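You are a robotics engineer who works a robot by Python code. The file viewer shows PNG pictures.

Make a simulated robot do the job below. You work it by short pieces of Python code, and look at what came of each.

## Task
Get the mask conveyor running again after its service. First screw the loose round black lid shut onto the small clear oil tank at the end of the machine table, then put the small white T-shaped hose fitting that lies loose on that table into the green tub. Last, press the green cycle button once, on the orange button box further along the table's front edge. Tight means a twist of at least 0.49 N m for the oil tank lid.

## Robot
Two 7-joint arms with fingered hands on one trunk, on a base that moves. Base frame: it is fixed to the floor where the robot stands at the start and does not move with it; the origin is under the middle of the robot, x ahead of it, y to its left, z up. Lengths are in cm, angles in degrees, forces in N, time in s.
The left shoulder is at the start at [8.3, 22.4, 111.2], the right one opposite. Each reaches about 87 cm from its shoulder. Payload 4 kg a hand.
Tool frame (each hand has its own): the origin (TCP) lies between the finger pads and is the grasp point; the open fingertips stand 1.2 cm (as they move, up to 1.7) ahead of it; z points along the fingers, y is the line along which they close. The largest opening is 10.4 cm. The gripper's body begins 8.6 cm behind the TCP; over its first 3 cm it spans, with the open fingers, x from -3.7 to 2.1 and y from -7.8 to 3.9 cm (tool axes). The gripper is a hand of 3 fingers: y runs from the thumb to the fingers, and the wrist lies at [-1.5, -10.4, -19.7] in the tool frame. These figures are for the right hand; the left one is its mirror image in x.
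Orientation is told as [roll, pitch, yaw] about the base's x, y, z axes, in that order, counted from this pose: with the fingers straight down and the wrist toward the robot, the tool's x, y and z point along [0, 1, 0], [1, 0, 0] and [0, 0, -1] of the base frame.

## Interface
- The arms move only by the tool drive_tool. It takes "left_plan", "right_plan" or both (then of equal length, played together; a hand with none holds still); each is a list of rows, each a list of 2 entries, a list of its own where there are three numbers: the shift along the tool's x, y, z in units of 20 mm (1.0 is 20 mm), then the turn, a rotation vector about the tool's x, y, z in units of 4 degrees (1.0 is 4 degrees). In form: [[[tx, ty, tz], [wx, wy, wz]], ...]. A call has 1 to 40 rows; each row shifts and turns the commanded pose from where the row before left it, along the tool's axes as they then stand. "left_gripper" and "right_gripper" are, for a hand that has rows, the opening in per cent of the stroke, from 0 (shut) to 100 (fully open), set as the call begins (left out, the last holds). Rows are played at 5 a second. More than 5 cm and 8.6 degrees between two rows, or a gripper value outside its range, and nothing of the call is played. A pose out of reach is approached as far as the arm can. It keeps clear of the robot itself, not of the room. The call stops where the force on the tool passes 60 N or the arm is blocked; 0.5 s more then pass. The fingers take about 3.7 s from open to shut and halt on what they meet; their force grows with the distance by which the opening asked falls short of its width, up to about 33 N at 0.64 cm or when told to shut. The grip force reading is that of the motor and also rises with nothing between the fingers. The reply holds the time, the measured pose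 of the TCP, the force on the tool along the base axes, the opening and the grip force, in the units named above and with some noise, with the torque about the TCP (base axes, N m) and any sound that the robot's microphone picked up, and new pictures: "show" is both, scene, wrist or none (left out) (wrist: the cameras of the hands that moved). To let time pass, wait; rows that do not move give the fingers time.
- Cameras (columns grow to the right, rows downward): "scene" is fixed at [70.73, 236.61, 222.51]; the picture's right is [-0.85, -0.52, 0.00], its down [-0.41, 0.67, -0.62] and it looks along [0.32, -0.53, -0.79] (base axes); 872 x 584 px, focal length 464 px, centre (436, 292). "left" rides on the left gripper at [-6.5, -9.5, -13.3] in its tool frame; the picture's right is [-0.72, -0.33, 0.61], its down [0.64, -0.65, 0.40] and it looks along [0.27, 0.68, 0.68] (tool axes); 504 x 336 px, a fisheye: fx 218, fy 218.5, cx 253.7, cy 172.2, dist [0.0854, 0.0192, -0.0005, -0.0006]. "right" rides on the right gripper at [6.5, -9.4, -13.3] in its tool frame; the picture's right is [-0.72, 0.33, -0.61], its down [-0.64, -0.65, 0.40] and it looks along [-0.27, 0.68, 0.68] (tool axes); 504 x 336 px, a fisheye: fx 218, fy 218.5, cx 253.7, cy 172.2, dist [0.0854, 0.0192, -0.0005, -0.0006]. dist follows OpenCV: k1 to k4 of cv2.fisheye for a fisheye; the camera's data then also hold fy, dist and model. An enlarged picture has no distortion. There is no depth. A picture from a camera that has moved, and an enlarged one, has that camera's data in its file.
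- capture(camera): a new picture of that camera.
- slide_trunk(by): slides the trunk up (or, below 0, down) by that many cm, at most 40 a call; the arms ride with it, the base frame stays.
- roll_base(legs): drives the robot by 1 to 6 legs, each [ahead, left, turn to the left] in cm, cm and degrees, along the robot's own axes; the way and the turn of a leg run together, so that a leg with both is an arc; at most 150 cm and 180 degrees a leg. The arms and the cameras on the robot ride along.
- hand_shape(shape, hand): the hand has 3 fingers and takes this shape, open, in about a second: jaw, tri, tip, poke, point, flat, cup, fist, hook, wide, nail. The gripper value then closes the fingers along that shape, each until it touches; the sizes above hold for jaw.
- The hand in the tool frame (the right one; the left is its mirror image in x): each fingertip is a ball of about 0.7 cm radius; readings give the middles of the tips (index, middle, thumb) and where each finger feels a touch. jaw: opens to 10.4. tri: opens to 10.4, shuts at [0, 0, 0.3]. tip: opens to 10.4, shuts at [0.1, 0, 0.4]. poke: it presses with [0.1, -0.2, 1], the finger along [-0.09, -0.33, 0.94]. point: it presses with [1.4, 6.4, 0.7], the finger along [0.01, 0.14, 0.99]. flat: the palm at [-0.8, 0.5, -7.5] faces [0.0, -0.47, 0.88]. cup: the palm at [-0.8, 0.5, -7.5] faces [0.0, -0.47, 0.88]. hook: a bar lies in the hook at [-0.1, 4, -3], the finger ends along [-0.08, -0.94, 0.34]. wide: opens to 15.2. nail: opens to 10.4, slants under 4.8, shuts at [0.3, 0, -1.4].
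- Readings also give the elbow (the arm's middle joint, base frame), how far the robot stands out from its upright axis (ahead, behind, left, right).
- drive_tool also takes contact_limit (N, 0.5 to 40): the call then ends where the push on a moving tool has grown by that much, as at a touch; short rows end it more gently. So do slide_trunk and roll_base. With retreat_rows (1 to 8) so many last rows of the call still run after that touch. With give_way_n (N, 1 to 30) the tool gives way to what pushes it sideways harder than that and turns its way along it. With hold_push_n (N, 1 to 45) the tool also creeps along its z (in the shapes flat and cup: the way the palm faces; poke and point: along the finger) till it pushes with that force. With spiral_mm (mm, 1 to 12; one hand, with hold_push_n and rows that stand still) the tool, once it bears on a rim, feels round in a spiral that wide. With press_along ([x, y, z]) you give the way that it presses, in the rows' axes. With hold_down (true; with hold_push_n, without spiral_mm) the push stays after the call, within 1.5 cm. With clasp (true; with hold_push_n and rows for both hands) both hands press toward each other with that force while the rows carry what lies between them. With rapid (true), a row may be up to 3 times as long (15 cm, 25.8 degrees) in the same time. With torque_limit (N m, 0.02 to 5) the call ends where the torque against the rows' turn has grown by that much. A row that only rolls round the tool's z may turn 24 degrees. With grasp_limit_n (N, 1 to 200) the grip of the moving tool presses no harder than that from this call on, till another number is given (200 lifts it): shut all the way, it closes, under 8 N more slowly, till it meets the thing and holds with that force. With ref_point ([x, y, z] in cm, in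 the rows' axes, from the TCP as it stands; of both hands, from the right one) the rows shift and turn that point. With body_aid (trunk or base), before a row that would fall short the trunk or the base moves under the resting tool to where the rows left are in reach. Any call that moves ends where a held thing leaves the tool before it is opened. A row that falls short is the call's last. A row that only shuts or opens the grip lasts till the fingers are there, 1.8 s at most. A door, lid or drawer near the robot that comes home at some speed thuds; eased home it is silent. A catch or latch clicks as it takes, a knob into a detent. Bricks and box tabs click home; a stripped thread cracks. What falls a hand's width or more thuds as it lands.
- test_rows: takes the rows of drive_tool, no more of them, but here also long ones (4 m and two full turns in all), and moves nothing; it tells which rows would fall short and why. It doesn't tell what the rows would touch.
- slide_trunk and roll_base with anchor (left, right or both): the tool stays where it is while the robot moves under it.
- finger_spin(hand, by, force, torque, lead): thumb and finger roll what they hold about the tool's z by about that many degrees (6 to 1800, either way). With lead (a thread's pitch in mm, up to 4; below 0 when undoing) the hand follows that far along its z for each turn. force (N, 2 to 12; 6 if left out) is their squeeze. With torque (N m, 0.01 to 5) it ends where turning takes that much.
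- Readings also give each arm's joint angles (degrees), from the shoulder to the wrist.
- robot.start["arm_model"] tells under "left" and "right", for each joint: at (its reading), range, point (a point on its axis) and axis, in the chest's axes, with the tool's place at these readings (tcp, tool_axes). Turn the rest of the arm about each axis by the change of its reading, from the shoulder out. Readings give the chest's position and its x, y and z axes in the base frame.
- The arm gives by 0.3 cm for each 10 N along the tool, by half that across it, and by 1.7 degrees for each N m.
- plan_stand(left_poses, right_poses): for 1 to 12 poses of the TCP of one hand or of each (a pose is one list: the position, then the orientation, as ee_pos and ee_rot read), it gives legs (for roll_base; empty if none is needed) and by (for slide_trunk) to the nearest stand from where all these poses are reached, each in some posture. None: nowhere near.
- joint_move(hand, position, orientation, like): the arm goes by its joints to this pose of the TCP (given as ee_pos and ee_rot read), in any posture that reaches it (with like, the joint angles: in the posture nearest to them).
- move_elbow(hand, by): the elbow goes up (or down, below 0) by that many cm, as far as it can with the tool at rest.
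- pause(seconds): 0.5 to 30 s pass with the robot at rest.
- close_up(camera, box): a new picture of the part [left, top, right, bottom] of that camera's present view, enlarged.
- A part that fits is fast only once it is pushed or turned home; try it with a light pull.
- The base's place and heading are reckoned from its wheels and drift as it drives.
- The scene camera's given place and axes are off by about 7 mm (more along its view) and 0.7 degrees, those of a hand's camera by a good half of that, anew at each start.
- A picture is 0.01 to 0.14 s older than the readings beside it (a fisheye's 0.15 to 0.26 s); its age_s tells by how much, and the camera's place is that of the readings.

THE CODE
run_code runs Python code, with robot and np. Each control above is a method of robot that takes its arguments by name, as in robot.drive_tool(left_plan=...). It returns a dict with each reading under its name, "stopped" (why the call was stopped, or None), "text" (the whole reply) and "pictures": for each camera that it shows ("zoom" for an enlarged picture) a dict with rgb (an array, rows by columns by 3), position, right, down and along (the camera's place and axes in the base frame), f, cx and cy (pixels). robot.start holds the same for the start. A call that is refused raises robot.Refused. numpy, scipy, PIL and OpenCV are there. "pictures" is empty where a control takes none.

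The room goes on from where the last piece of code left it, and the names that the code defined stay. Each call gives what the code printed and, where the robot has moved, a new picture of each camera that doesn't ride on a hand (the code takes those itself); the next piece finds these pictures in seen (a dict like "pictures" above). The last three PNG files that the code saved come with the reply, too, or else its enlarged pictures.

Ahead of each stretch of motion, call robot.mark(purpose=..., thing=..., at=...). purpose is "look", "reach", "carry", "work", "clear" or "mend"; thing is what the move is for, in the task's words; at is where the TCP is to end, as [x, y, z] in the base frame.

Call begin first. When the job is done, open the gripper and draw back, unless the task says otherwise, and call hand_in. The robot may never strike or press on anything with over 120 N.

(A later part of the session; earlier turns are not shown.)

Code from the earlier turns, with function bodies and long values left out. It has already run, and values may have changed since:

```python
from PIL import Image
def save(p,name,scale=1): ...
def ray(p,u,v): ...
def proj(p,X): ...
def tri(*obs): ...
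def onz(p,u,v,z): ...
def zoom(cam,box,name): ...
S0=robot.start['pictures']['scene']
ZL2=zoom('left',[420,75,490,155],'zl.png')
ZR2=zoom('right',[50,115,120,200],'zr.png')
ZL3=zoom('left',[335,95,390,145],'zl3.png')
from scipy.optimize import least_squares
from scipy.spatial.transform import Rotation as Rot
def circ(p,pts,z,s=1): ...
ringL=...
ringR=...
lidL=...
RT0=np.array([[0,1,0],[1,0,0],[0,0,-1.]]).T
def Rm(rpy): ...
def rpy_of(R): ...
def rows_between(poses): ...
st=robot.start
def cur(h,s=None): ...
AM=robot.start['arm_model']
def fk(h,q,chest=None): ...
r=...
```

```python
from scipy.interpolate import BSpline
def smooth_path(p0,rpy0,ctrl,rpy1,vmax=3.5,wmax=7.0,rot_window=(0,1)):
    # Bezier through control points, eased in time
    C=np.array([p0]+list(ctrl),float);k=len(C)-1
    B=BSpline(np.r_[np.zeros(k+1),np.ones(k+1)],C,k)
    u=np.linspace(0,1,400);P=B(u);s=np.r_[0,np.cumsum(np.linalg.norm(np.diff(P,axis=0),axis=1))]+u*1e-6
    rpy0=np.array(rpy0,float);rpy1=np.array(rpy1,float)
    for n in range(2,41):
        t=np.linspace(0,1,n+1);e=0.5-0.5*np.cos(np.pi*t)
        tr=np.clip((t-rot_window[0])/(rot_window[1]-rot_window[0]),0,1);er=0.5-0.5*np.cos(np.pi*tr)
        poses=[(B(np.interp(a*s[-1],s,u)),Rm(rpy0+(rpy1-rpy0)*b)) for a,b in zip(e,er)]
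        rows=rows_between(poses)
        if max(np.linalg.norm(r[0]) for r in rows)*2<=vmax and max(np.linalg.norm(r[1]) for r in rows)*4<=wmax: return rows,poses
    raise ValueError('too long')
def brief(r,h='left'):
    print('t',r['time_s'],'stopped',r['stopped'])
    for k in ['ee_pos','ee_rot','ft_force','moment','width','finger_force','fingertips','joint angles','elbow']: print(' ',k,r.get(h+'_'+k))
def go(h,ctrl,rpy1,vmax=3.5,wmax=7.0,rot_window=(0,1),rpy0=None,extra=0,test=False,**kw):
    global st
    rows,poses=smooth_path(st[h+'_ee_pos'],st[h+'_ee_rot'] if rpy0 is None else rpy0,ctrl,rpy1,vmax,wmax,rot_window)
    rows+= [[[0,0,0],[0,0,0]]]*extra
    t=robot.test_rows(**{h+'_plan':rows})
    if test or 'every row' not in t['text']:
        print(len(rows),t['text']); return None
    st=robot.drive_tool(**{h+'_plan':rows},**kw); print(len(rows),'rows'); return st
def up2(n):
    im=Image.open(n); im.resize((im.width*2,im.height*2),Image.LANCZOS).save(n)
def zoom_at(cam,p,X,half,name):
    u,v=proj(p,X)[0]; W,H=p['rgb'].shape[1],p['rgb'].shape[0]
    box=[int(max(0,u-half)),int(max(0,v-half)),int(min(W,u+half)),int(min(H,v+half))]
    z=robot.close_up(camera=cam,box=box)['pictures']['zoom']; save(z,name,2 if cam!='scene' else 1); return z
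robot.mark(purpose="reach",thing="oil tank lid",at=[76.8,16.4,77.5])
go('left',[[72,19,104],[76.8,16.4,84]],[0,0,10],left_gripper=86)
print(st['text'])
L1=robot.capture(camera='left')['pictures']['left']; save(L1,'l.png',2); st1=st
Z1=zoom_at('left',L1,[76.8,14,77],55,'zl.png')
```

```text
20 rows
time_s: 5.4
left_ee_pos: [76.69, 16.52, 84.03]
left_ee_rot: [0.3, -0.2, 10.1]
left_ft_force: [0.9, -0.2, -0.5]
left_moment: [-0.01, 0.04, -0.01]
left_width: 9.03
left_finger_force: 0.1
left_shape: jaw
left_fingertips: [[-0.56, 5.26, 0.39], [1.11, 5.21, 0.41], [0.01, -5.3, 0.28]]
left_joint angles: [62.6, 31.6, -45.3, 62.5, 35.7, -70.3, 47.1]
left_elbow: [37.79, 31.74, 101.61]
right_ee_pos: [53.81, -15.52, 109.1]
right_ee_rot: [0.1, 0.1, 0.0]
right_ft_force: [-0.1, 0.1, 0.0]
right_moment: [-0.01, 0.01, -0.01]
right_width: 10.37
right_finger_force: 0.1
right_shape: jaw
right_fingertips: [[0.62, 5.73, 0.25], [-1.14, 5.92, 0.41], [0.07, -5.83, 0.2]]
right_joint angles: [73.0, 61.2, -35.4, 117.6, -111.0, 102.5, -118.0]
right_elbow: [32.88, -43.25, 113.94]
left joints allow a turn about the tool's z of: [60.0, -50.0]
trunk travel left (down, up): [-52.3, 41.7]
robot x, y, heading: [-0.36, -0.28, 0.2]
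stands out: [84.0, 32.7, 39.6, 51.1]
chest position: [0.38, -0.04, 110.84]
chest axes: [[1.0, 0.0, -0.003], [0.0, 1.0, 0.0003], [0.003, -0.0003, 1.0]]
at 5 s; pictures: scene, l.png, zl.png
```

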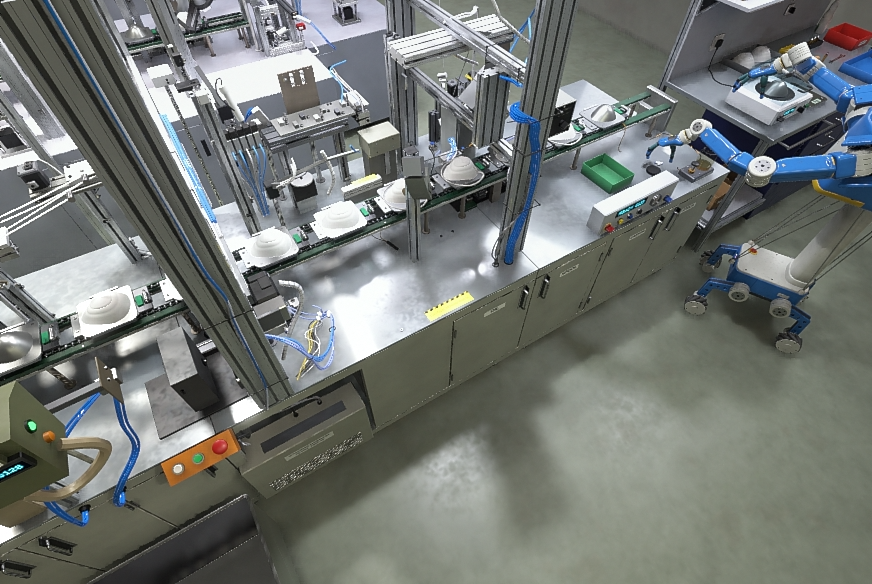

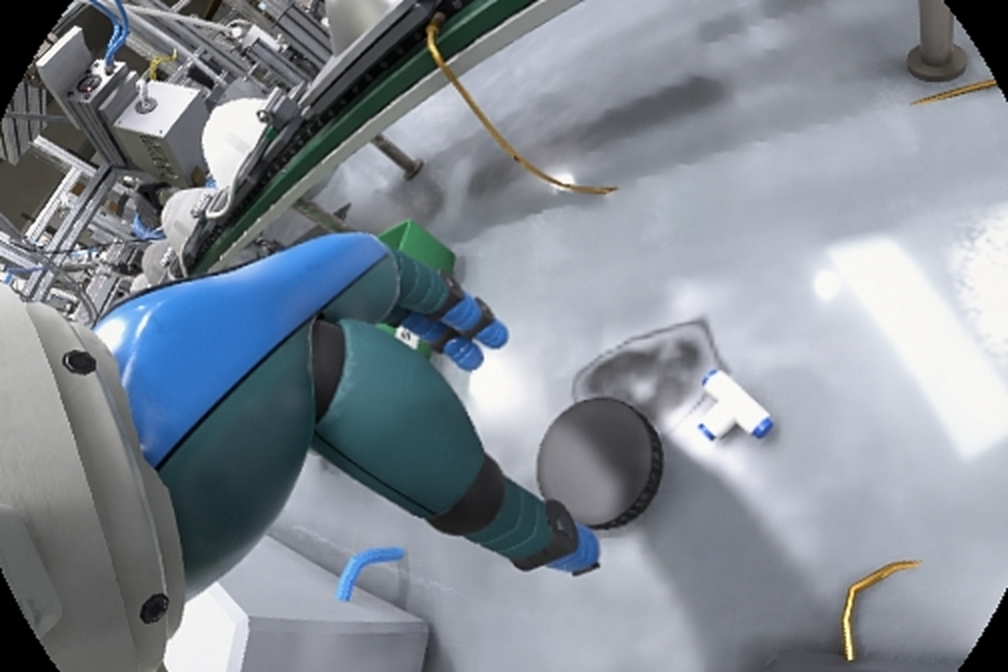

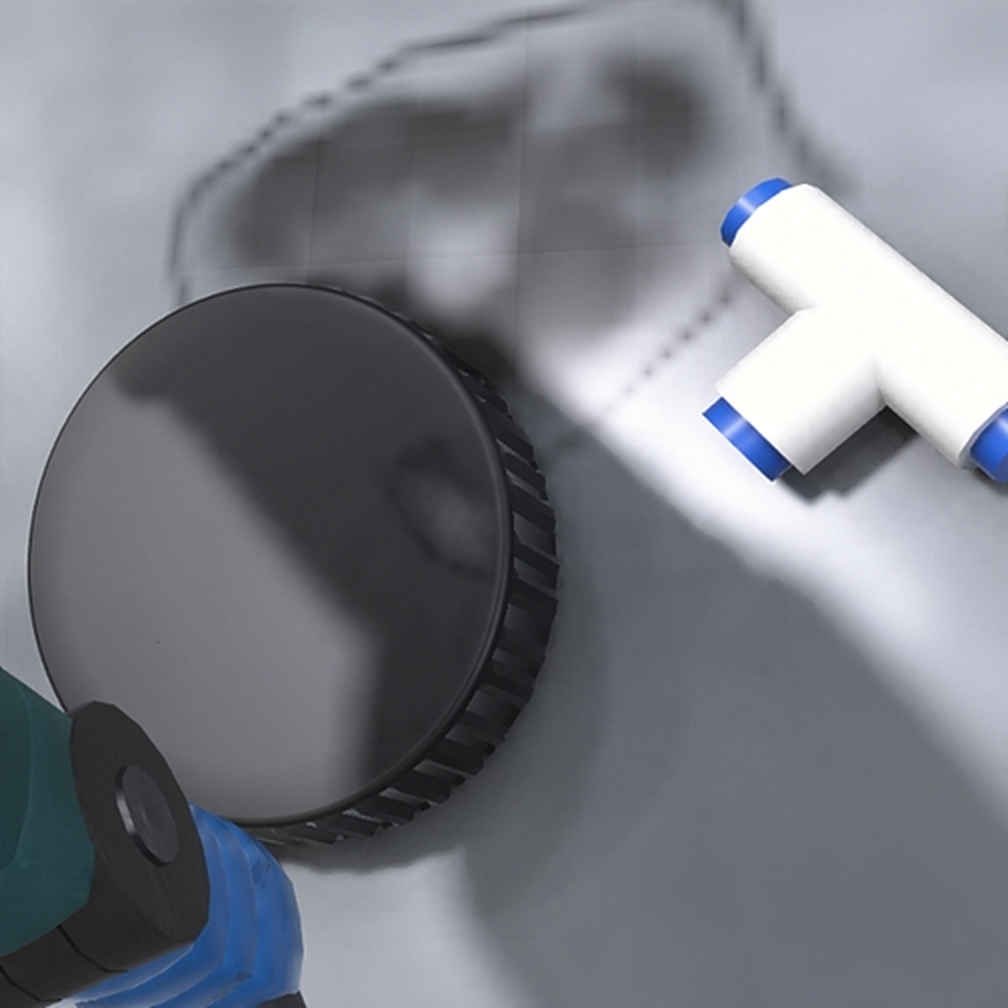

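```python
lid1=[(28,570),(45,470),(100,370),(190,303),(285,284),(380,305),(460,375),(505,470),(511,560),(490,660),(430,750),(350,806),(270,824),(60,695)]
for z in [76.5,77,77.5,78]: print(z,circ(Z1,lid1,z,2),circ(ZL3,lidL,z,2))
from PIL import ImageDraw
def tips_world(h,s):
    p,R=cur(h,s); return np.array([p+R@np.array(t) for t in s[h+'_fingertips']])
def overlay_tips(z,name,h,s,sc=2):
    im=Image.open(name);d=ImageDraw.Draw(im)
    for X in tips_world(h,s):
        v=X-z['position'];v/=np.linalg.norm(v);a=np.cross(v,[0,0,1]);a/=np.linalg.norm(a);b=np.cross(v,a)
        pts=proj(z,[X+0.7*(a*np.cos(t)+b*np.sin(t)) for t in np.linspace(0,2*np.pi,40)])
        d.line([tuple((q+.5)*sc-.5) for q in pts],fill=(255,0,0),width=1)
    im.save(name)
Zt=zoom_at('left',L1,st['left_ee_pos'],85,'zt.png'); overlay_tips(Zt,'zt.png','left',st)
ZT1=zoom_at('left',L1,[76.2,9.3,76.7],30,'zT.png')
R1=robot.capture(camera='right')['pictures']['right']
ZR1=zoom_at('right',R1,[76.7,15,81],40,'zr.png'); overlay_tips(ZR1,'zr.png','left',st)
```

```text
76.5 (array([77.38, 17.04,  3.55]), 0.017) (array([77.59, 16.41,  3.42]), 0.029)
77 (array([77.17, 16.83,  3.46]), 0.018) (array([77.2 , 16.54,  3.39]), 0.029)
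77.5 (array([76.96, 16.62,  3.38]), 0.016) (array([76.82, 16.67,  3.35]), 0.028)
78 (array([76.74, 16.41,  3.29]), 0.016) (array([76.44, 16.79,  3.32]), 0.028)
at 5 s; pictures: zt.png, zT.png, zr.png
```

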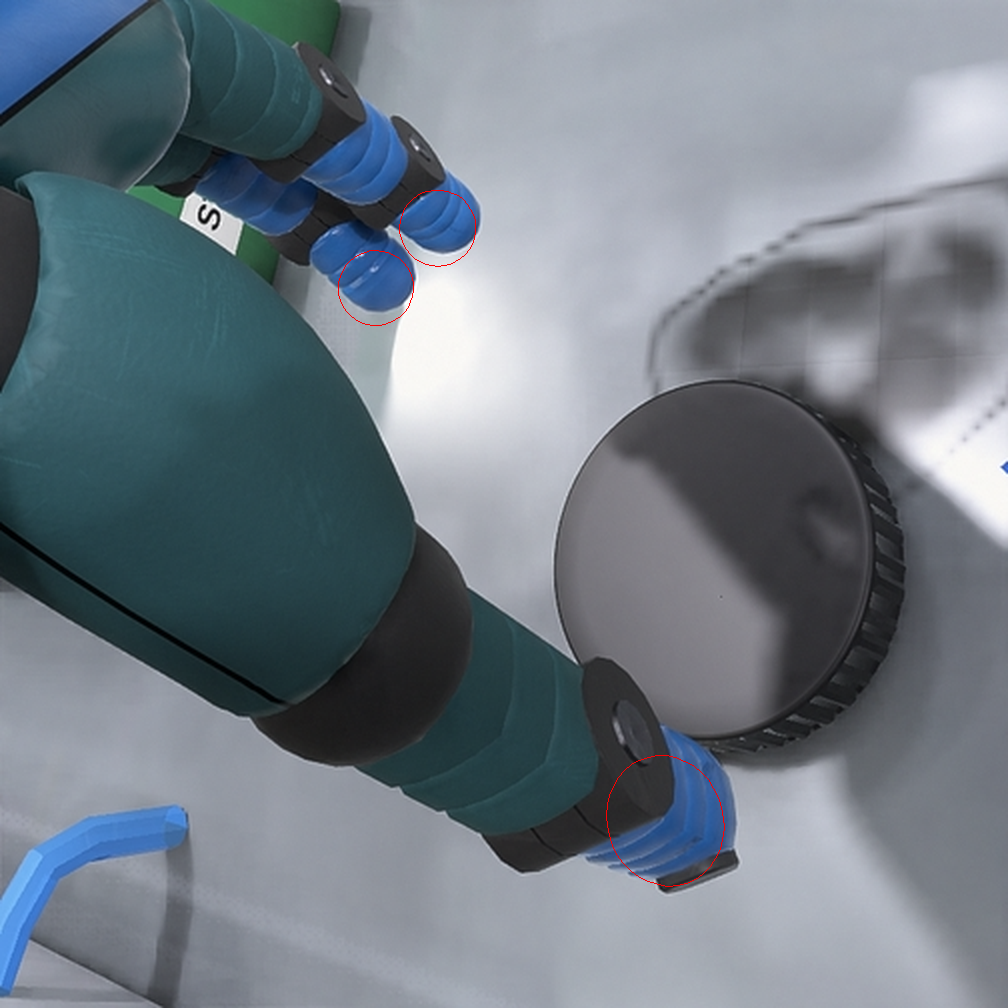

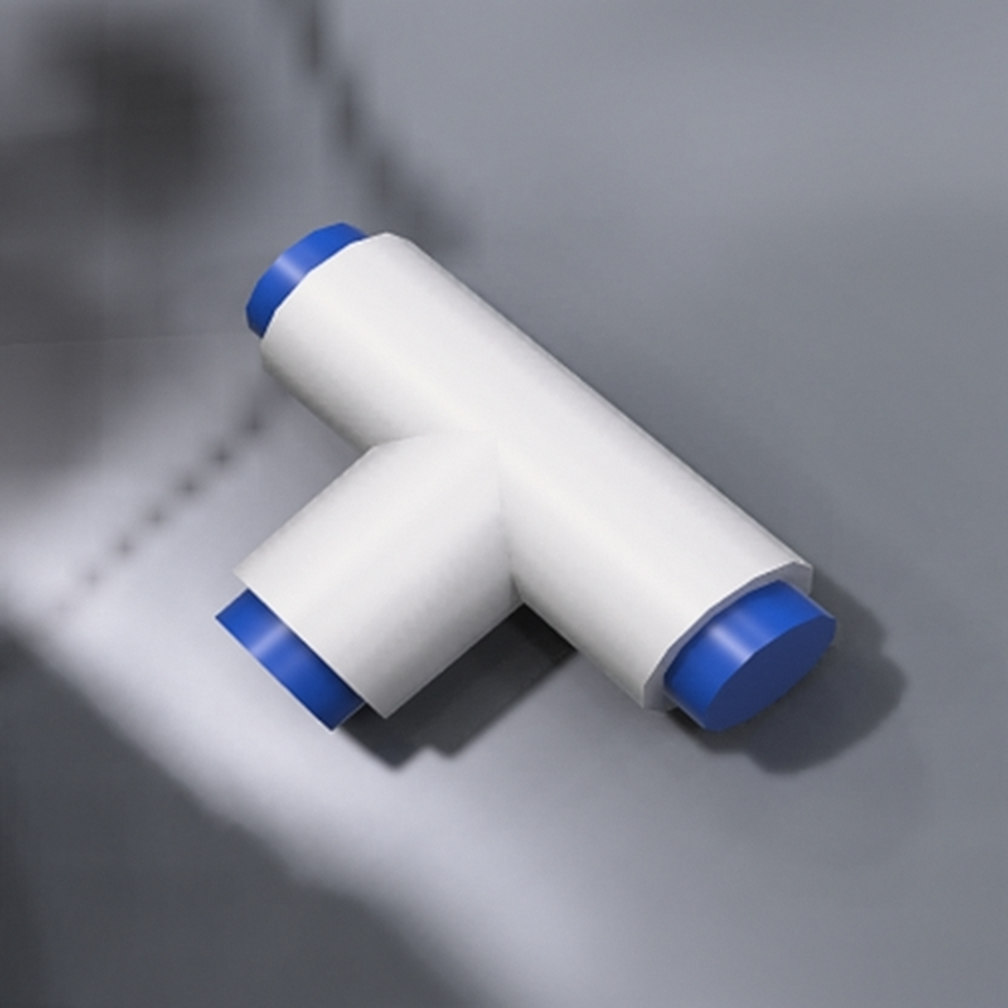

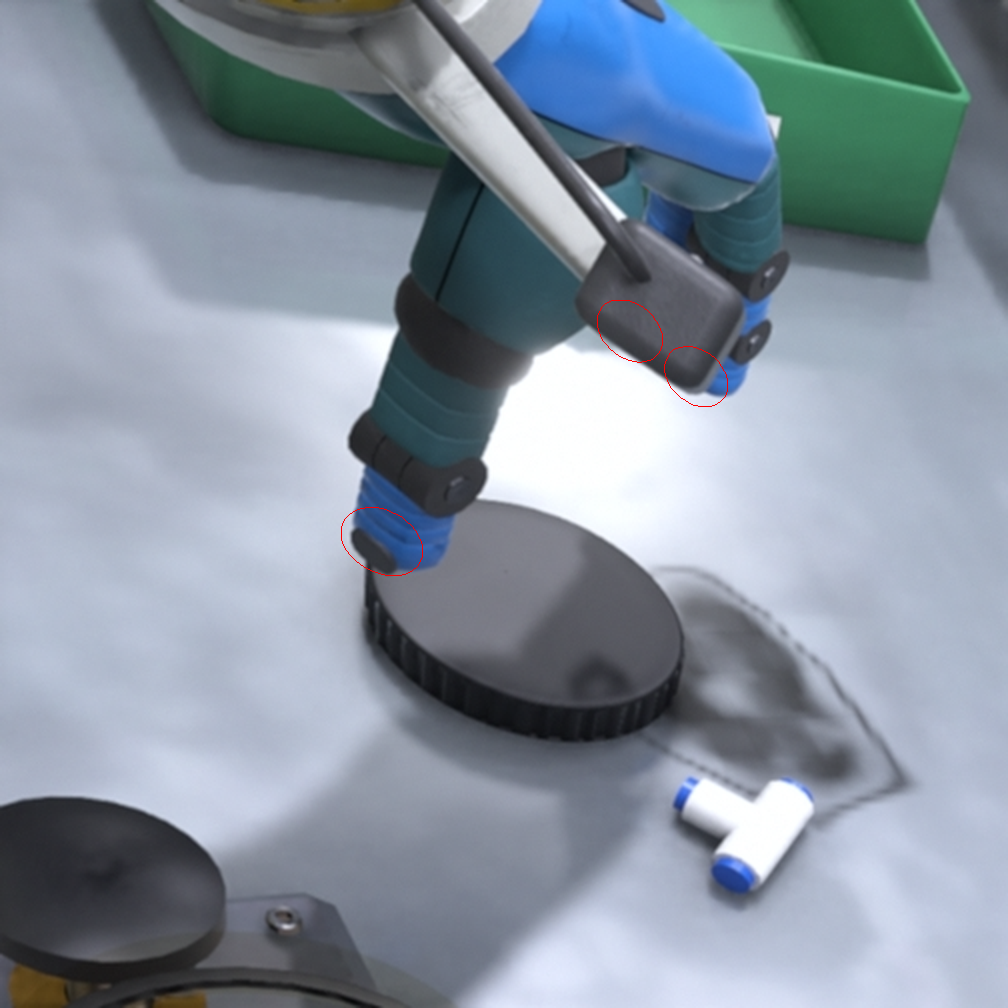

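```python
bot=[(559,545),(558,600),(545,665),(520,725),(480,778),(430,812),(375,835),(330,843),(540,460)]
for z in [75.7,76,76.3]:
    P=np.array([onz(Z1,(u+.5)/2-.5,(v+.5)/2-.5,z)[:2] for u,v in bot]); print(z,np.linalg.norm(P-[77.0,16.66],axis=1).round(2))
go('left',[[76.78,16.48,77.2]],[0,0,10],vmax=1.2,contact_limit=3)
brief(st)
L2=robot.capture(camera='left')['pictures']['left']; st2=st
Z2=zoom_at('left',L2,st['left_ee_pos'],85,'zt.png'); overlay_tips(Z2,'zt.png','left',st)
ZR2b=zoom_at('right',R1,[76.7,16.5,78],25,'zr.png')
```

```text
75.7 [3.32 3.32 3.33 3.37 3.4  3.38 3.4  3.43 3.37]
76 [3.43 3.43 3.44 3.49 3.51 3.46 3.45 3.46 3.45]
76.3 [3.54 3.54 3.56 3.6  3.61 3.56 3.51 3.5  3.52]
9 rows
t 8.7 stopped None
  ee_pos [76.64, 16.3, 77.19]
  ee_rot [-0.1, 0.0, 10.0]
  ft_force [0.2, 0.3, -0.1]
  moment [0.01, -0.02, 0.02]
  width 9.03
  finger_force 0.0
  fingertips [[-0.56, 5.26, 0.39], [1.11, 5.21, 0.41], [0.01, -5.3, 0.28]]
  joint angles [58.7, 28.1, -46.4, 56.5, 32.8, -62.7, 47.4]
  elbow [37.02, 30.23, 98.91]
at 9 s; pictures: scene, zt.png, zr.png
```

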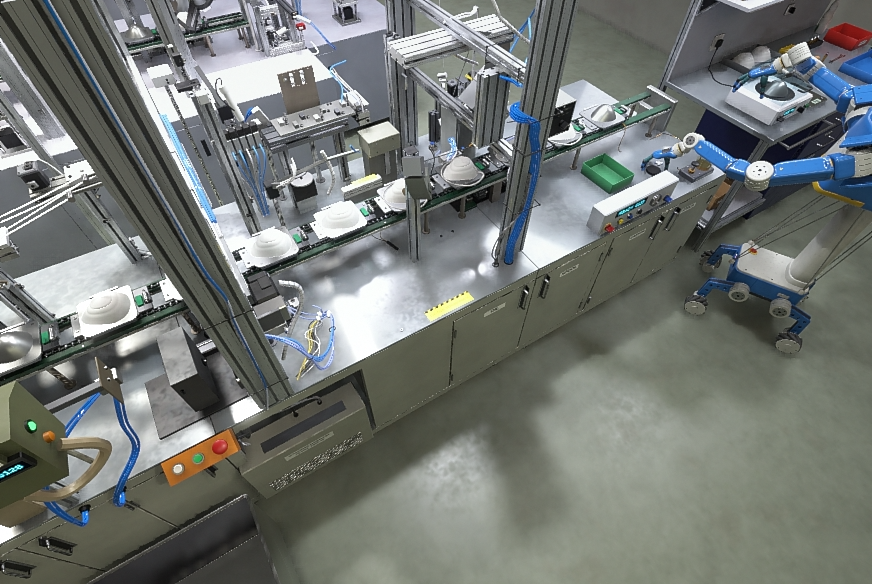

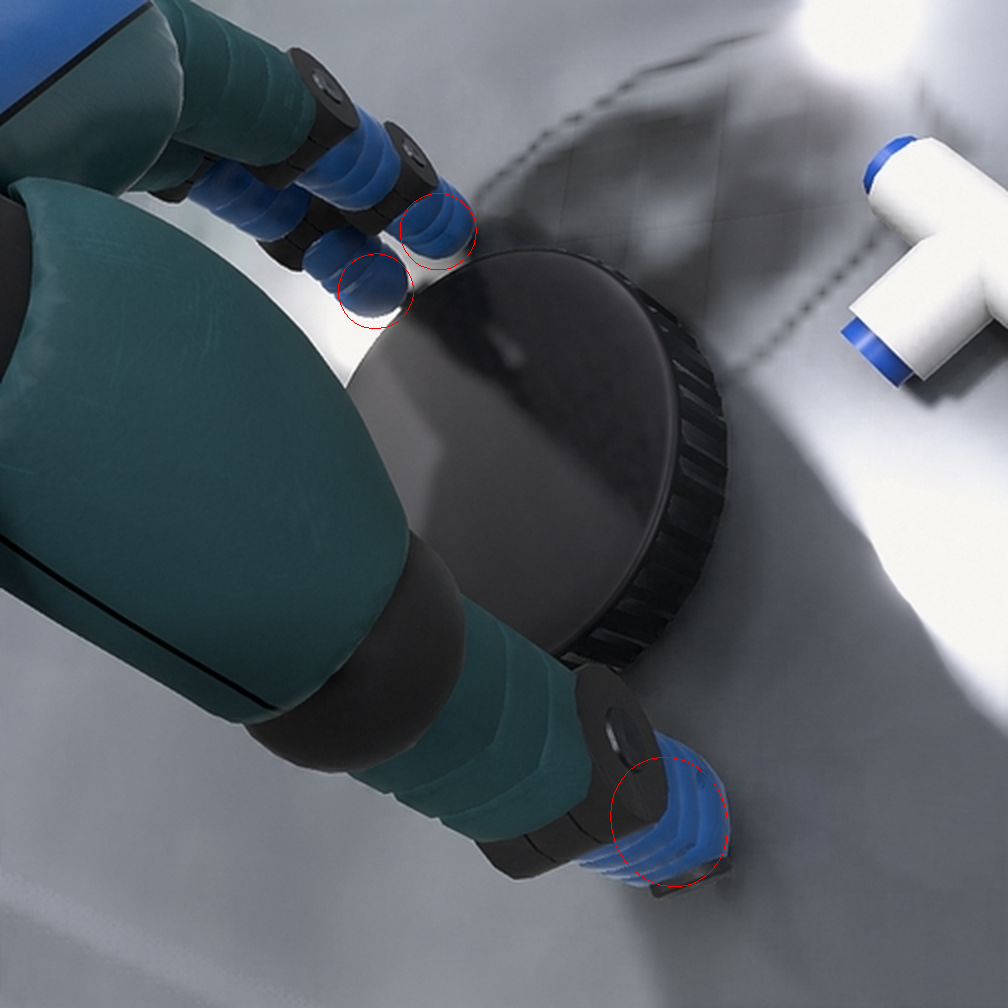

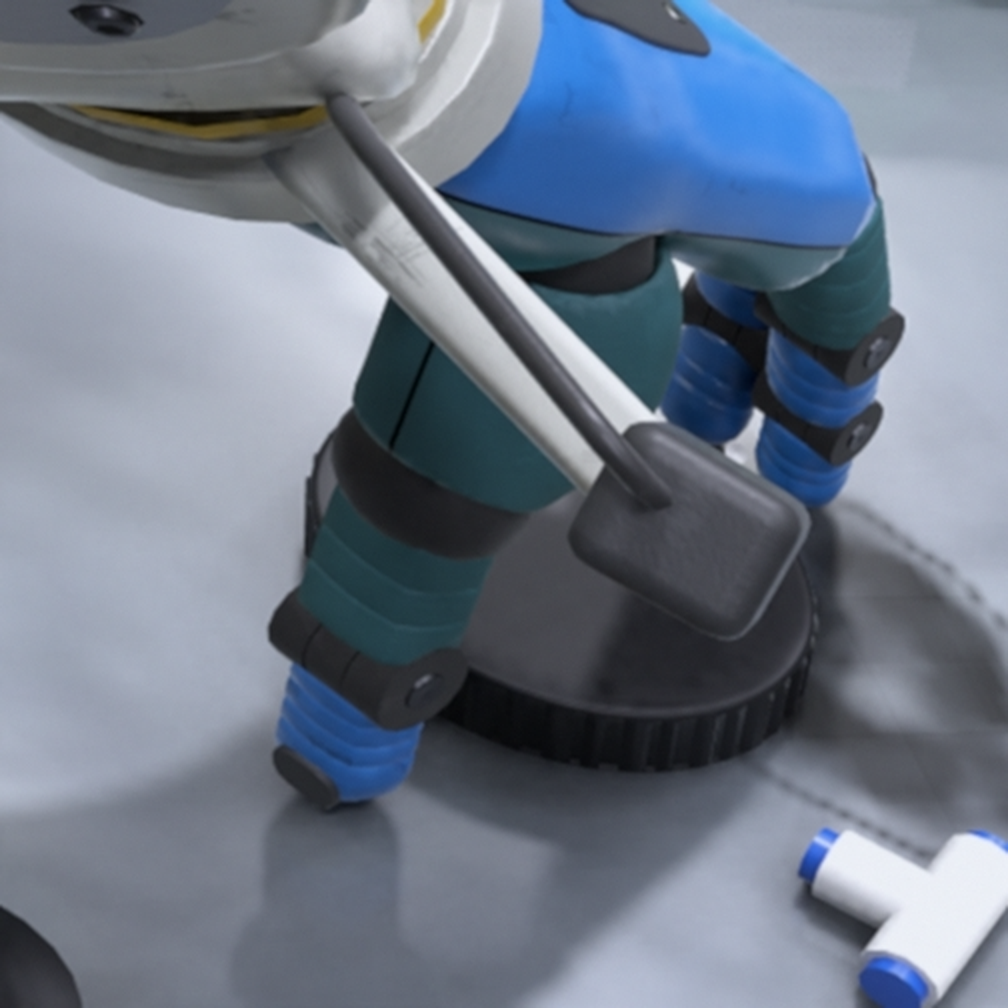

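```python
lid2=[(348,385),(380,330),(430,288),(490,257),(545,250),(600,268),(645,305),(672,360),(680,420),(668,490),(640,560),(600,615),(560,652)]
for z in [77.2,77.4,77.6]: print(z,circ(Z2,lid2,z,2),circ(Z1,lid1,z,2))
ZERO=[[0,0,0],[0,0,0]]
p,Rc=cur('left')
rows=rows_between([(p,Rc),([76.8,16.48,77.25],Rc)])+[ZERO]*6
st=robot.drive_tool(left_plan=rows,left_gripper=0)
print(st['text'])
L3=robot.capture(camera='left')['pictures']['left']; st3=st
Z3=zoom_at('left',L3,st['left_ee_pos'],85,'zt.png'); overlay_tips(Z3,'zt.png','left',st)
ZR3=zoom_at('right',R1,[76.7,16.5,78],25,'zr.png')
```

```text
77.2 (array([77.13, 16.64,  3.44]), 0.036) (array([77.08, 16.75,  3.43]), 0.017)
77.4 (array([77.  , 16.52,  3.39]), 0.036) (array([77.  , 16.66,  3.39]), 0.018)
77.6 (array([76.87, 16.4 ,  3.34]), 0.036) (array([76.91, 16.58,  3.36]), 0.016)
time_s: 10.6
left_ee_pos: [76.92, 16.62, 77.23]
left_ee_rot: [-0.2, 0.0, 10.0]
left_ft_force: [0.0, -0.5, 0.6]
left_mean force: [0.16, 0.04, 0.23]
left_moment: [0.0, 0.01, -0.03]
left_width: 6.03
left_finger_force: 33.1
left_shape: jaw
left_fingertips: [[-0.6, 3.38, 0.46], [1.16, 3.31, 0.41], [0.01, -4.13, 0.29]]
left_touch: [[-0.43, 3.0, 0.41], [0.92, 2.81, 0.37], [-0.11, -3.55, 0.34]]
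left_joint angles: [58.8, 28.0, -46.3, 55.9, 32.9, -62.3, 47.0]
left_elbow: [37.02, 30.34, 98.79]
right_ee_pos: [53.81, -15.52, 109.09]
right_ee_rot: [0.1, 0.1, 0.0]
right_ft_force: [0.0, 0.7, -0.5]
right_mean force: [0.02, -0.11, 0.12]
right_moment: [0.02, 0.0, -0.01]
right_width: 10.37
right_finger_force: 0.1
right_shape: jaw
right_fingertips: [[0.62, 5.73, 0.25], [-1.14, 5.92, 0.41], [0.07, -5.83, 0.2]]
right_joint angles: [72.9, 61.2, -35.5, 117.6, -111.0, 102.5, -118.0]
right_elbow: [32.88, -43.25, 113.94]
left joints allow a turn about the tool's z of: [60.0, -40.0]
trunk travel left (down, up): [-52.3, 41.7]
robot x, y, heading: [-0.36, -0.28, 0.2]
stands out: [83.4, 32.7, 38.2, 51.1]
chest position: [0.37, -0.04, 110.84]
chest axes: [[1.0, 0.0, -0.0029], [0.0, 1.0, 0.0004], [0.0029, -0.0004, 1.0]]
at 11 s; pictures: scene, zt.png, zr.png
```

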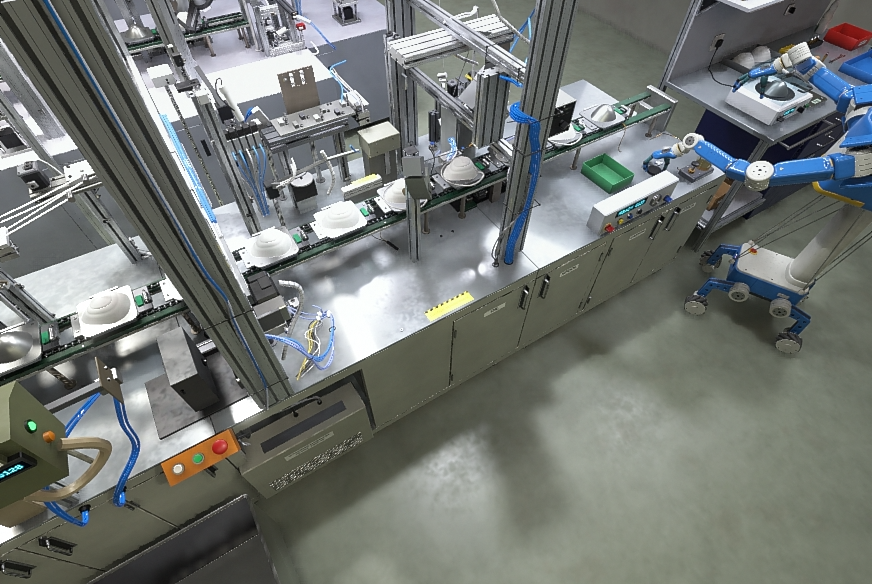

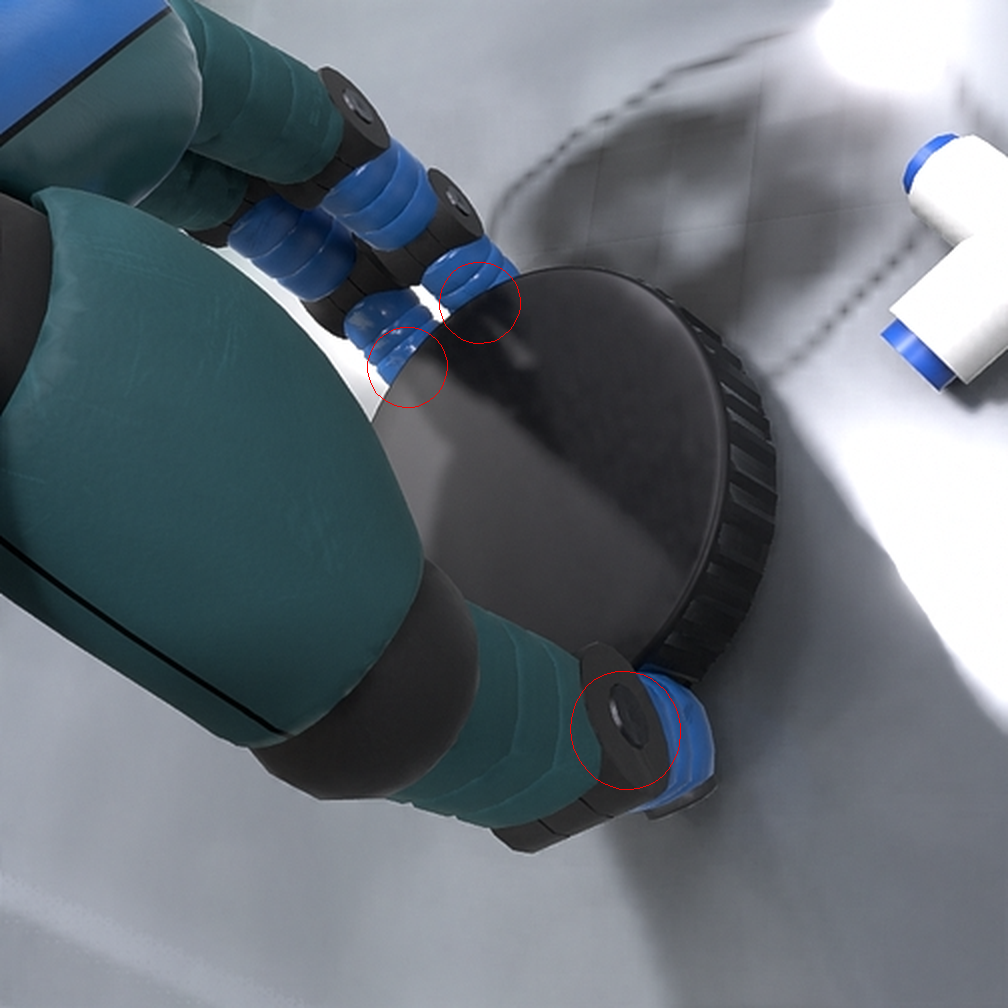

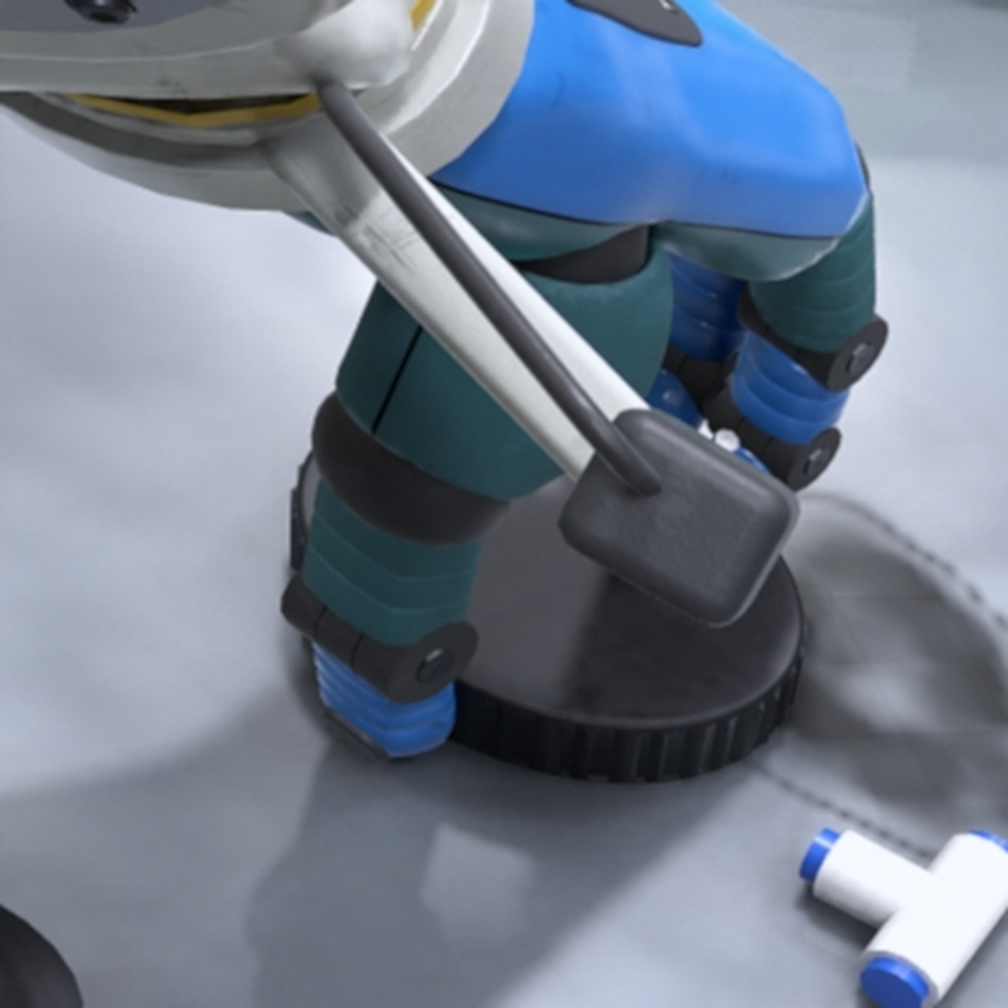

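```python
lid3=[(373,418),(410,355),(460,308),(520,277),(580,266),(635,281),(685,320),(717,380),(728,440),(718,510),(695,575),(665,625),(635,662)]
c3,_=circ(Z3,lid3,77.4,2);print(c3,_)
p,Rc=cur('left');print('lid in tool (camera frame estimate)',Rc.T@(np.r_[c3[:2],77.4]-p))
for dy in [0,-2,-4,-6,-9]:
    poses=[cur('left'),([75,15.6,95],Rm([0,0,20]))]+[([57.2,4.4+dy,93.5],Rm([0,0,y])) for y in (40,60,80,100,110,120)]
    print(dy,robot.test_rows(left_plan=rows_between(poses))['text'].split('\n')[0])
rows,poses=smooth_path(st['left_ee_pos'],st['left_ee_rot'],[[77,16.7,92],[73,14,100],[57.1,4.5,93.5]],[0,0,105],3,7.5,(0.08,1))
for p_,R_ in poses: print(p_.round(1),rpy_of(R_).round(0)[2],np.linalg.norm(p_[:2]-[57.2,4.2]).round(1))
```

```text
[76.61 16.34  3.38] 0.029
lid in tool (camera frame estimate) [-0.22250729 -0.35391189 -0.16922434]
0 every row is in reach
-2 every row is in reach
-4 left hand would fall short: row 5, 6, 7 (row 5: the arm would meet the other arm; short by 0.0 cm and 10.0 degrees; another posture of the arm reaches the last pose; with body_aid the robot looks for a place from which the rows are in reach)
-6 left hand would fall short: row 4, 5, 6, 7 (row 4: the arm would meet the other arm; short by 0.0 cm and 19.0 degrees; the last pose is in reach with the trunk moved by -5.0 cm; with body_aid the robot looks for a place from which the rows are in reach)
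-9 left hand would fall short: row 3, 4, 5, 6, 7 (row 3: the arm would meet the other arm; short by 0.0 cm and 19.0 degrees; the last pose is in reach with the trunk moved by 10.0 cm; with body_aid the robot looks for a place from which the rows are in reach)
[76.9 16.6 77.2] 10.0 23.3
[76.9 16.6 77.4] 10.0 23.3
[76.9 16.6 78. ] 10.0 23.3
[76.9 16.6 78.9] 11.0 23.3
[76.9 16.6 80.1] 13.0 23.3
[76.8 16.5 81.7] 16.0 23.2
[76.6 16.4 83.6] 20.0 23.0
[76.3 16.3 85.6] 25.0 22.6
[75.9 16.  87.8] 31.0 22.1
[75.1 15.5 90.1] 37.0 21.1
[73.9 14.7 92.3] 44.0 19.7
[72.3 13.7 94. ] 51.0 17.8
[70.3 12.5 95.1] 58.0 15.5
[68.1 11.2 95.7] 66.0 13.0
[66.1  9.9 95.8] 73.0 10.5
[64.1  8.7 95.6] 80.0 8.2
[62.3  7.6 95.2] 86.0 6.2
[60.8  6.7 94.8] 91.0 4.4
[59.5  5.9 94.4] 96.0 2.9
[58.4  5.3 94. ] 100.0 1.7
[57.7  4.9 93.7] 103.0 0.8
[57.3  4.6 93.6] 104.0 0.4
[57.1  4.5 93.5] 105.0 0.3
at 11 s; pictures: scene
```

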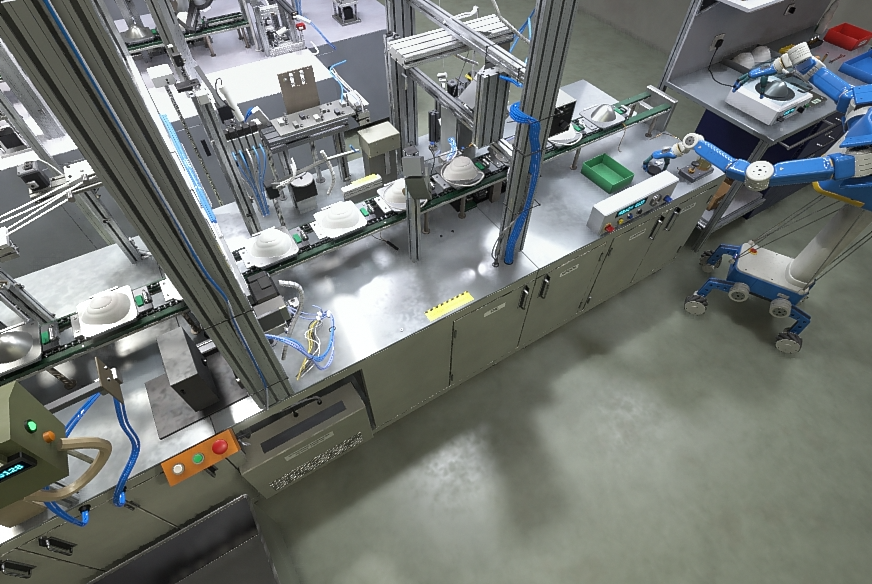

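```python
ZRt=zoom_at('right',R1,[57.2,4.2,88],40,'zr0.png')
robot.mark(purpose="carry",thing="oil tank lid",at=[57.1,4.5,90.0])
go('left',[[77,16.7,92],[73,14,100],[57.0,4.5,93.5]],[0,0,108],3,7.5,(0.08,1),extra=0)
print(st['text'])
L4=robot.capture(camera='left')['pictures']['left']; st4=st; save(L4,'l.png',2)
Z4=zoom_at('left',L4,[57.2,4.2,90.5],85,'zt.png')
ZR4=zoom_at('right',R1,[57.2,4.2,90.5],45,'zr.png')
ZS4=robot.close_up(camera='scene',box=[680,125,740,180])['pictures']['zoom']
```

```text
23 rows
time_s: 16.1
left_ee_pos: [56.81, 4.38, 93.52]
left_ee_rot: [0.4, -0.2, 108.0]
left_ft_force: [-0.7, -0.6, -0.7]
left_moment: [0.03, 0.02, -0.02]
left_width: 5.37
left_finger_force: 32.7
left_shape: jaw
left_fingertips: [[-0.6, 3.38, 0.46], [1.02, 3.27, 0.41], [0.01, -4.13, 0.29]]
left_touch: [[-0.5, 2.95, 0.37], [0.91, 2.86, 0.5], [-0.09, -3.72, 0.32]]
left_joint angles: [103.1, 23.1, -95.3, 67.3, 104.5, -112.6, 167.5]
left_elbow: [40.26, 19.94, 120.13]
right_ee_pos: [53.79, -15.61, 108.94]
right_ee_rot: [0.1, 0.1, 0.0]
right_ft_force: [0.4, -0.2, -0.3]
right_moment: [0.01, 0.0, 0.0]
right_width: 10.37
right_finger_force: 0.1
right_shape: jaw
right_fingertips: [[0.62, 5.73, 0.25], [-1.14, 5.92, 0.41], [0.07, -5.83, 0.2]]
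right_joint angles: [73.0, 61.2, -35.5, 117.5, -111.0, 102.5, -118.0]
right_elbow: [32.65, -43.85, 113.81]
left joints allow a turn about the tool's z of: [330.0, -10.0]
trunk travel left (down, up): [-52.3, 41.7]
robot x, y, heading: [-0.36, -0.28, 0.2]
stands out: [68.5, 32.8, 31.4, 51.2]
chest position: [0.31, -0.16, 110.72]
chest axes: [[1.0, 0.0, -0.003], [0.0, 1.0, 0.0011], [0.003, -0.0011, 1.0]]
at 16 s; pictures: scene, l.png, zt.png, zr.png
```

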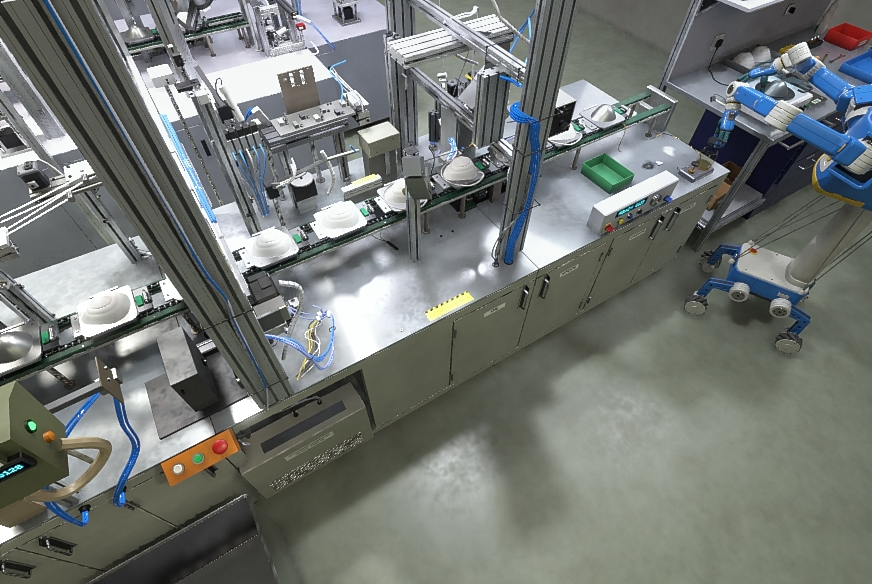

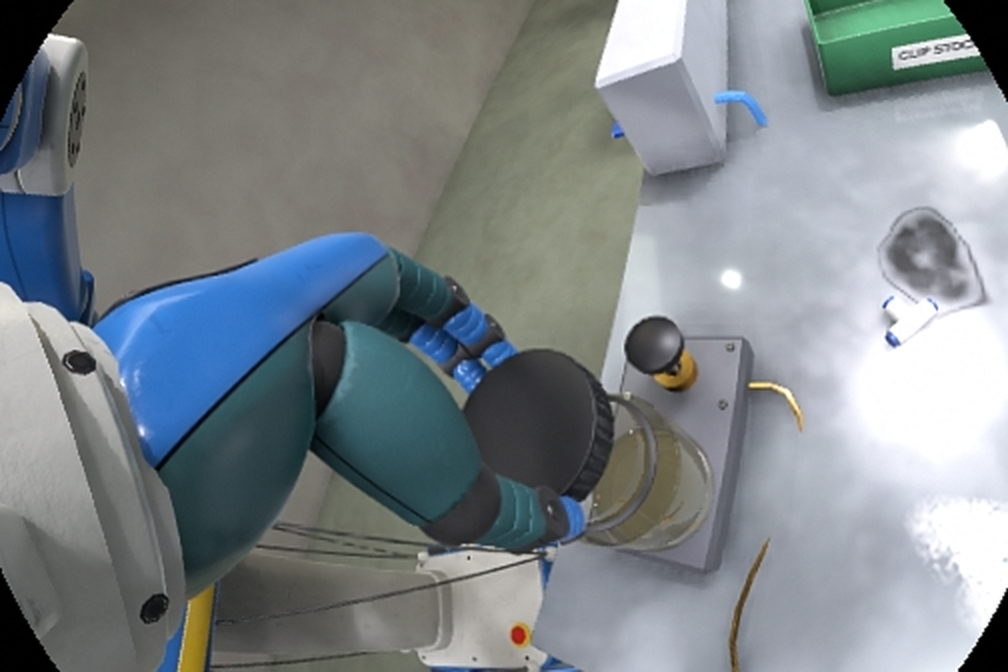

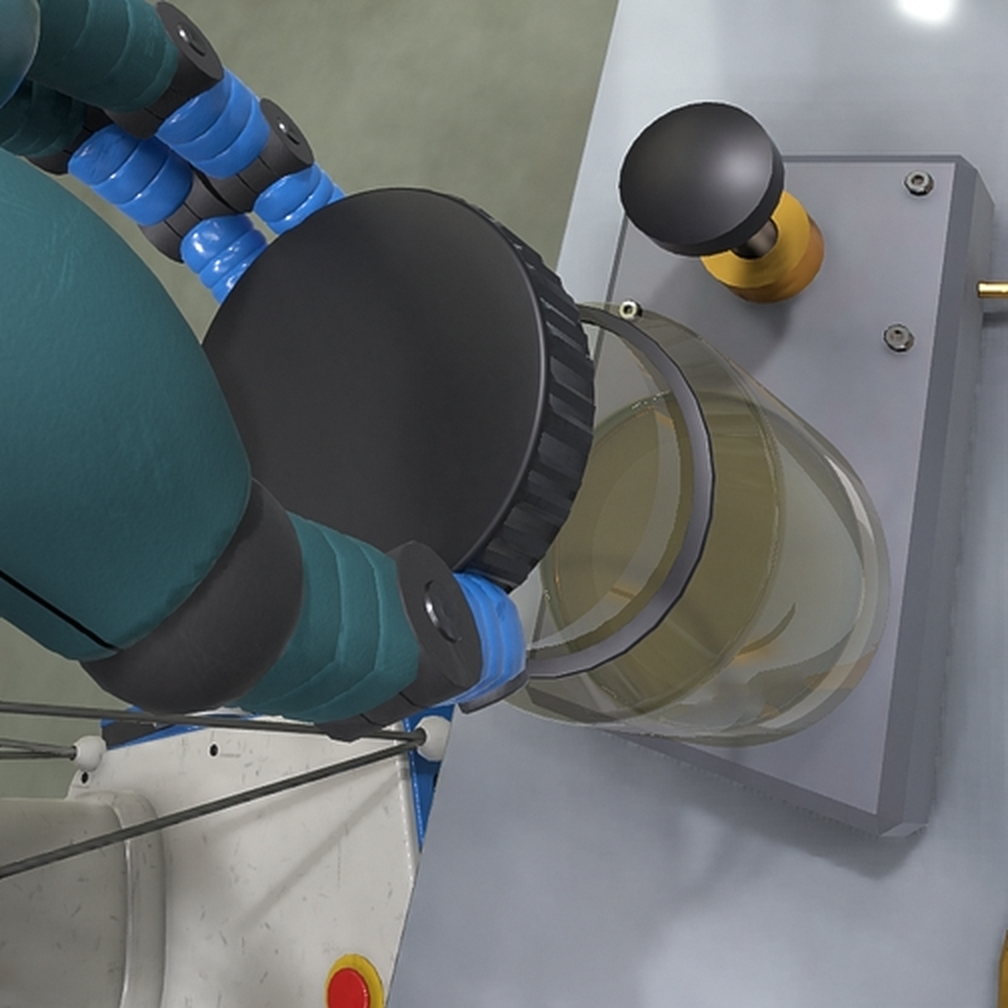

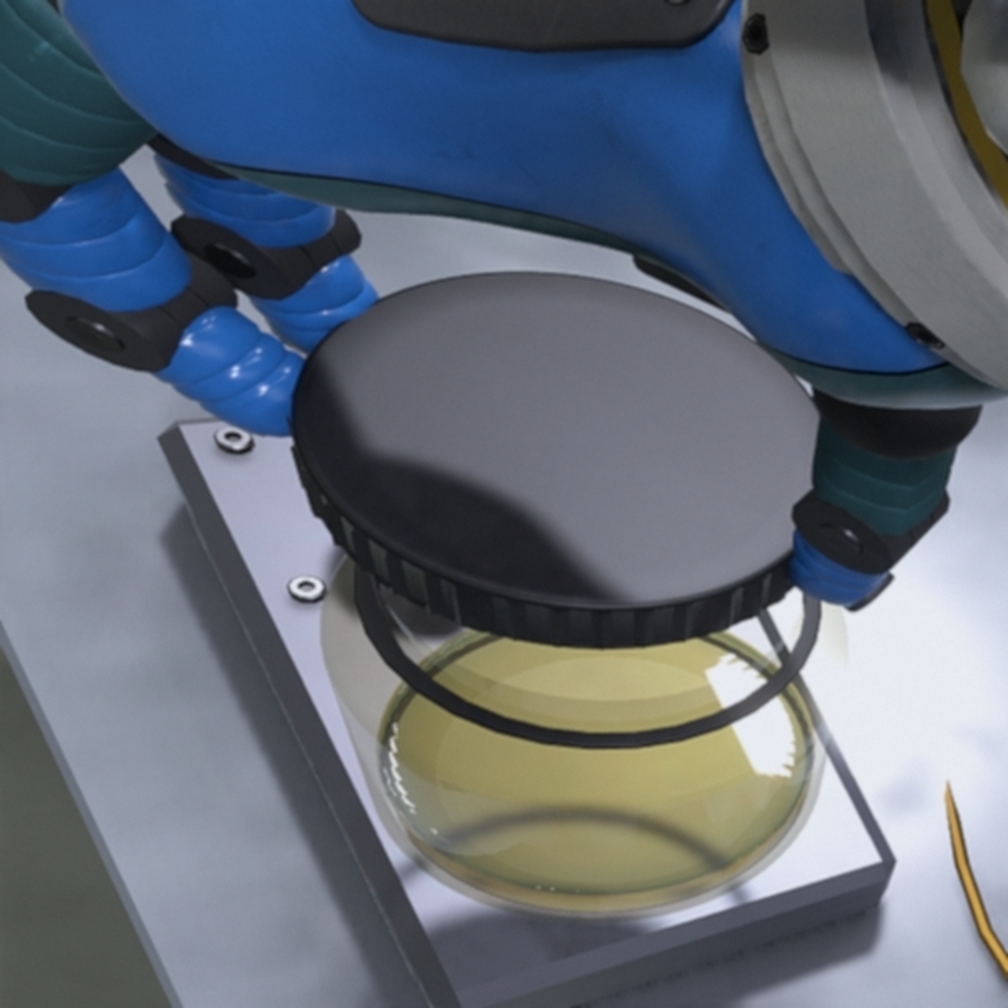

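```python
lid4L=[(205,342),(230,290),(280,237),(340,199),(400,187),(455,198),(505,238),(540,305),(550,365),(543,430),(520,495),(490,545),(458,573)]
lid4R=[(292,415),(310,357),(375,303),(450,277),(530,271),(630,282),(720,318),(780,362),(815,410),(790,555),(730,588),(620,608),(520,598),(420,563),(340,505),(302,458)]
ring4L=[(585,307),(630,325),(672,362),(700,410),(714,470),(712,530),(690,590),(655,632),(610,660),(570,672),(535,674)]
ring4R=[(354,580),(365,635),(410,685),(480,722),(550,740),(620,744),(700,732),(770,700),(810,655),(822,612)]
def fitc(obs,c0,r0,tilt=False,fixr=None):
    def f(q):
        n=np.array([q[4],q[5],1.]) if tilt else np.array([0,0,1.]); n/=np.linalg.norm(n); out=[]
        for p,pts in obs:
            for u,v in pts:
                o,d=ray(p,(u+.5)/2-.5,(v+.5)/2-.5); X=o+d*((q[:3]-o)@n)/(d@n); out.append(np.linalg.norm(X-q[:3])-(fixr or q[3]))
        return out
    r=least_squares(f,[*c0,r0,0,0]); return r.x[:4].round(2),np.degrees(r.x[4:]).round(1),round(float(np.std(r.fun)),3)
print('lid both',fitc([(Z4,lid4L),(ZR4,lid4R)],[57,4,93.7],3.4), fitc([(Z4,lid4L),(ZR4,lid4R)],[57,4,93.7],3.4,True))
print('ring both',fitc([(Z4,ring4L),(ZR4,ring4R)],[57,4,88.2],3.4))
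print('ring L0+L4',fitc([(Z4,ring4L),(ZL2,ringL)],[57,4,88.2],3.4))
print('ring all',fitc([(Z4,ring4L),(ZL2,ringL),(ZR2,ringR),(ZR4,ring4R)],[57,4,88.2],3.4))
print('L only lid',fitc([(Z4,lid4L)],[57,4,93.7],3.4,True,3.39),'before lift',fitc([(Z3,lid3)],[76.7,16.4,77.4],3.4,True,3.39))
print('R only lid',fitc([(ZR4,lid4R)],[57,4,93.7],3.4,True,3.39))
print('L',circ(Z4,lid4L,93.7,2),circ(Z4,ring4L,88.1,2))
print('R',circ(ZR4,lid4R,93.7,2),circ(ZR4,ring4R,88.1,2))
p,Rc=cur('left');c4,_=circ(Z4,lid4L,93.69,2);print('lid in tool',Rc.T@(np.r_[c4[:2],93.69]-p))
save(ZS4,'zs.png')
```

```text
lid both (array([57.19,  4.2 , 94.1 ,  3.38]), array([0., 0.]), 0.038) (array([57.19,  4.21, 94.1 ,  3.37]), array([ 0.5, -0.3]), 0.036)
ring both (array([57.28,  4.12, 88.49,  3.38]), array([0., 0.]), 0.049)
ring L0+L4 (array([57.13,  4.2 , 88.15,  3.38]), array([0., 0.]), 0.06)
ring all (array([57.25,  4.19, 88.19,  3.38]), array([0., 0.]), 0.104)
L only lid (array([ 57.03,   4.44,  93.77, 552.41]), array([ 1.5, -1.1]), 0.02) before lift (array([  76.62,   16.34,   77.42, -106.85]), array([ 1.1, -1.4]), 0.016)
R only lid (array([ 57.32,   4.32,  93.79, 113.2 ]), array([-0.3, -0.5]), 0.026)
L (array([56.92,  4.45,  3.49]), 0.027) (array([57.18,  4.25,  3.37]), 0.03)
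R (array([57.36,  4.37,  3.41]), 0.028) (array([57.49,  4.28,  3.48]), 0.017)
lid in tool [-0.11554806  0.03626545 -0.17068528]
at 16 s; pictures: zs.png
```

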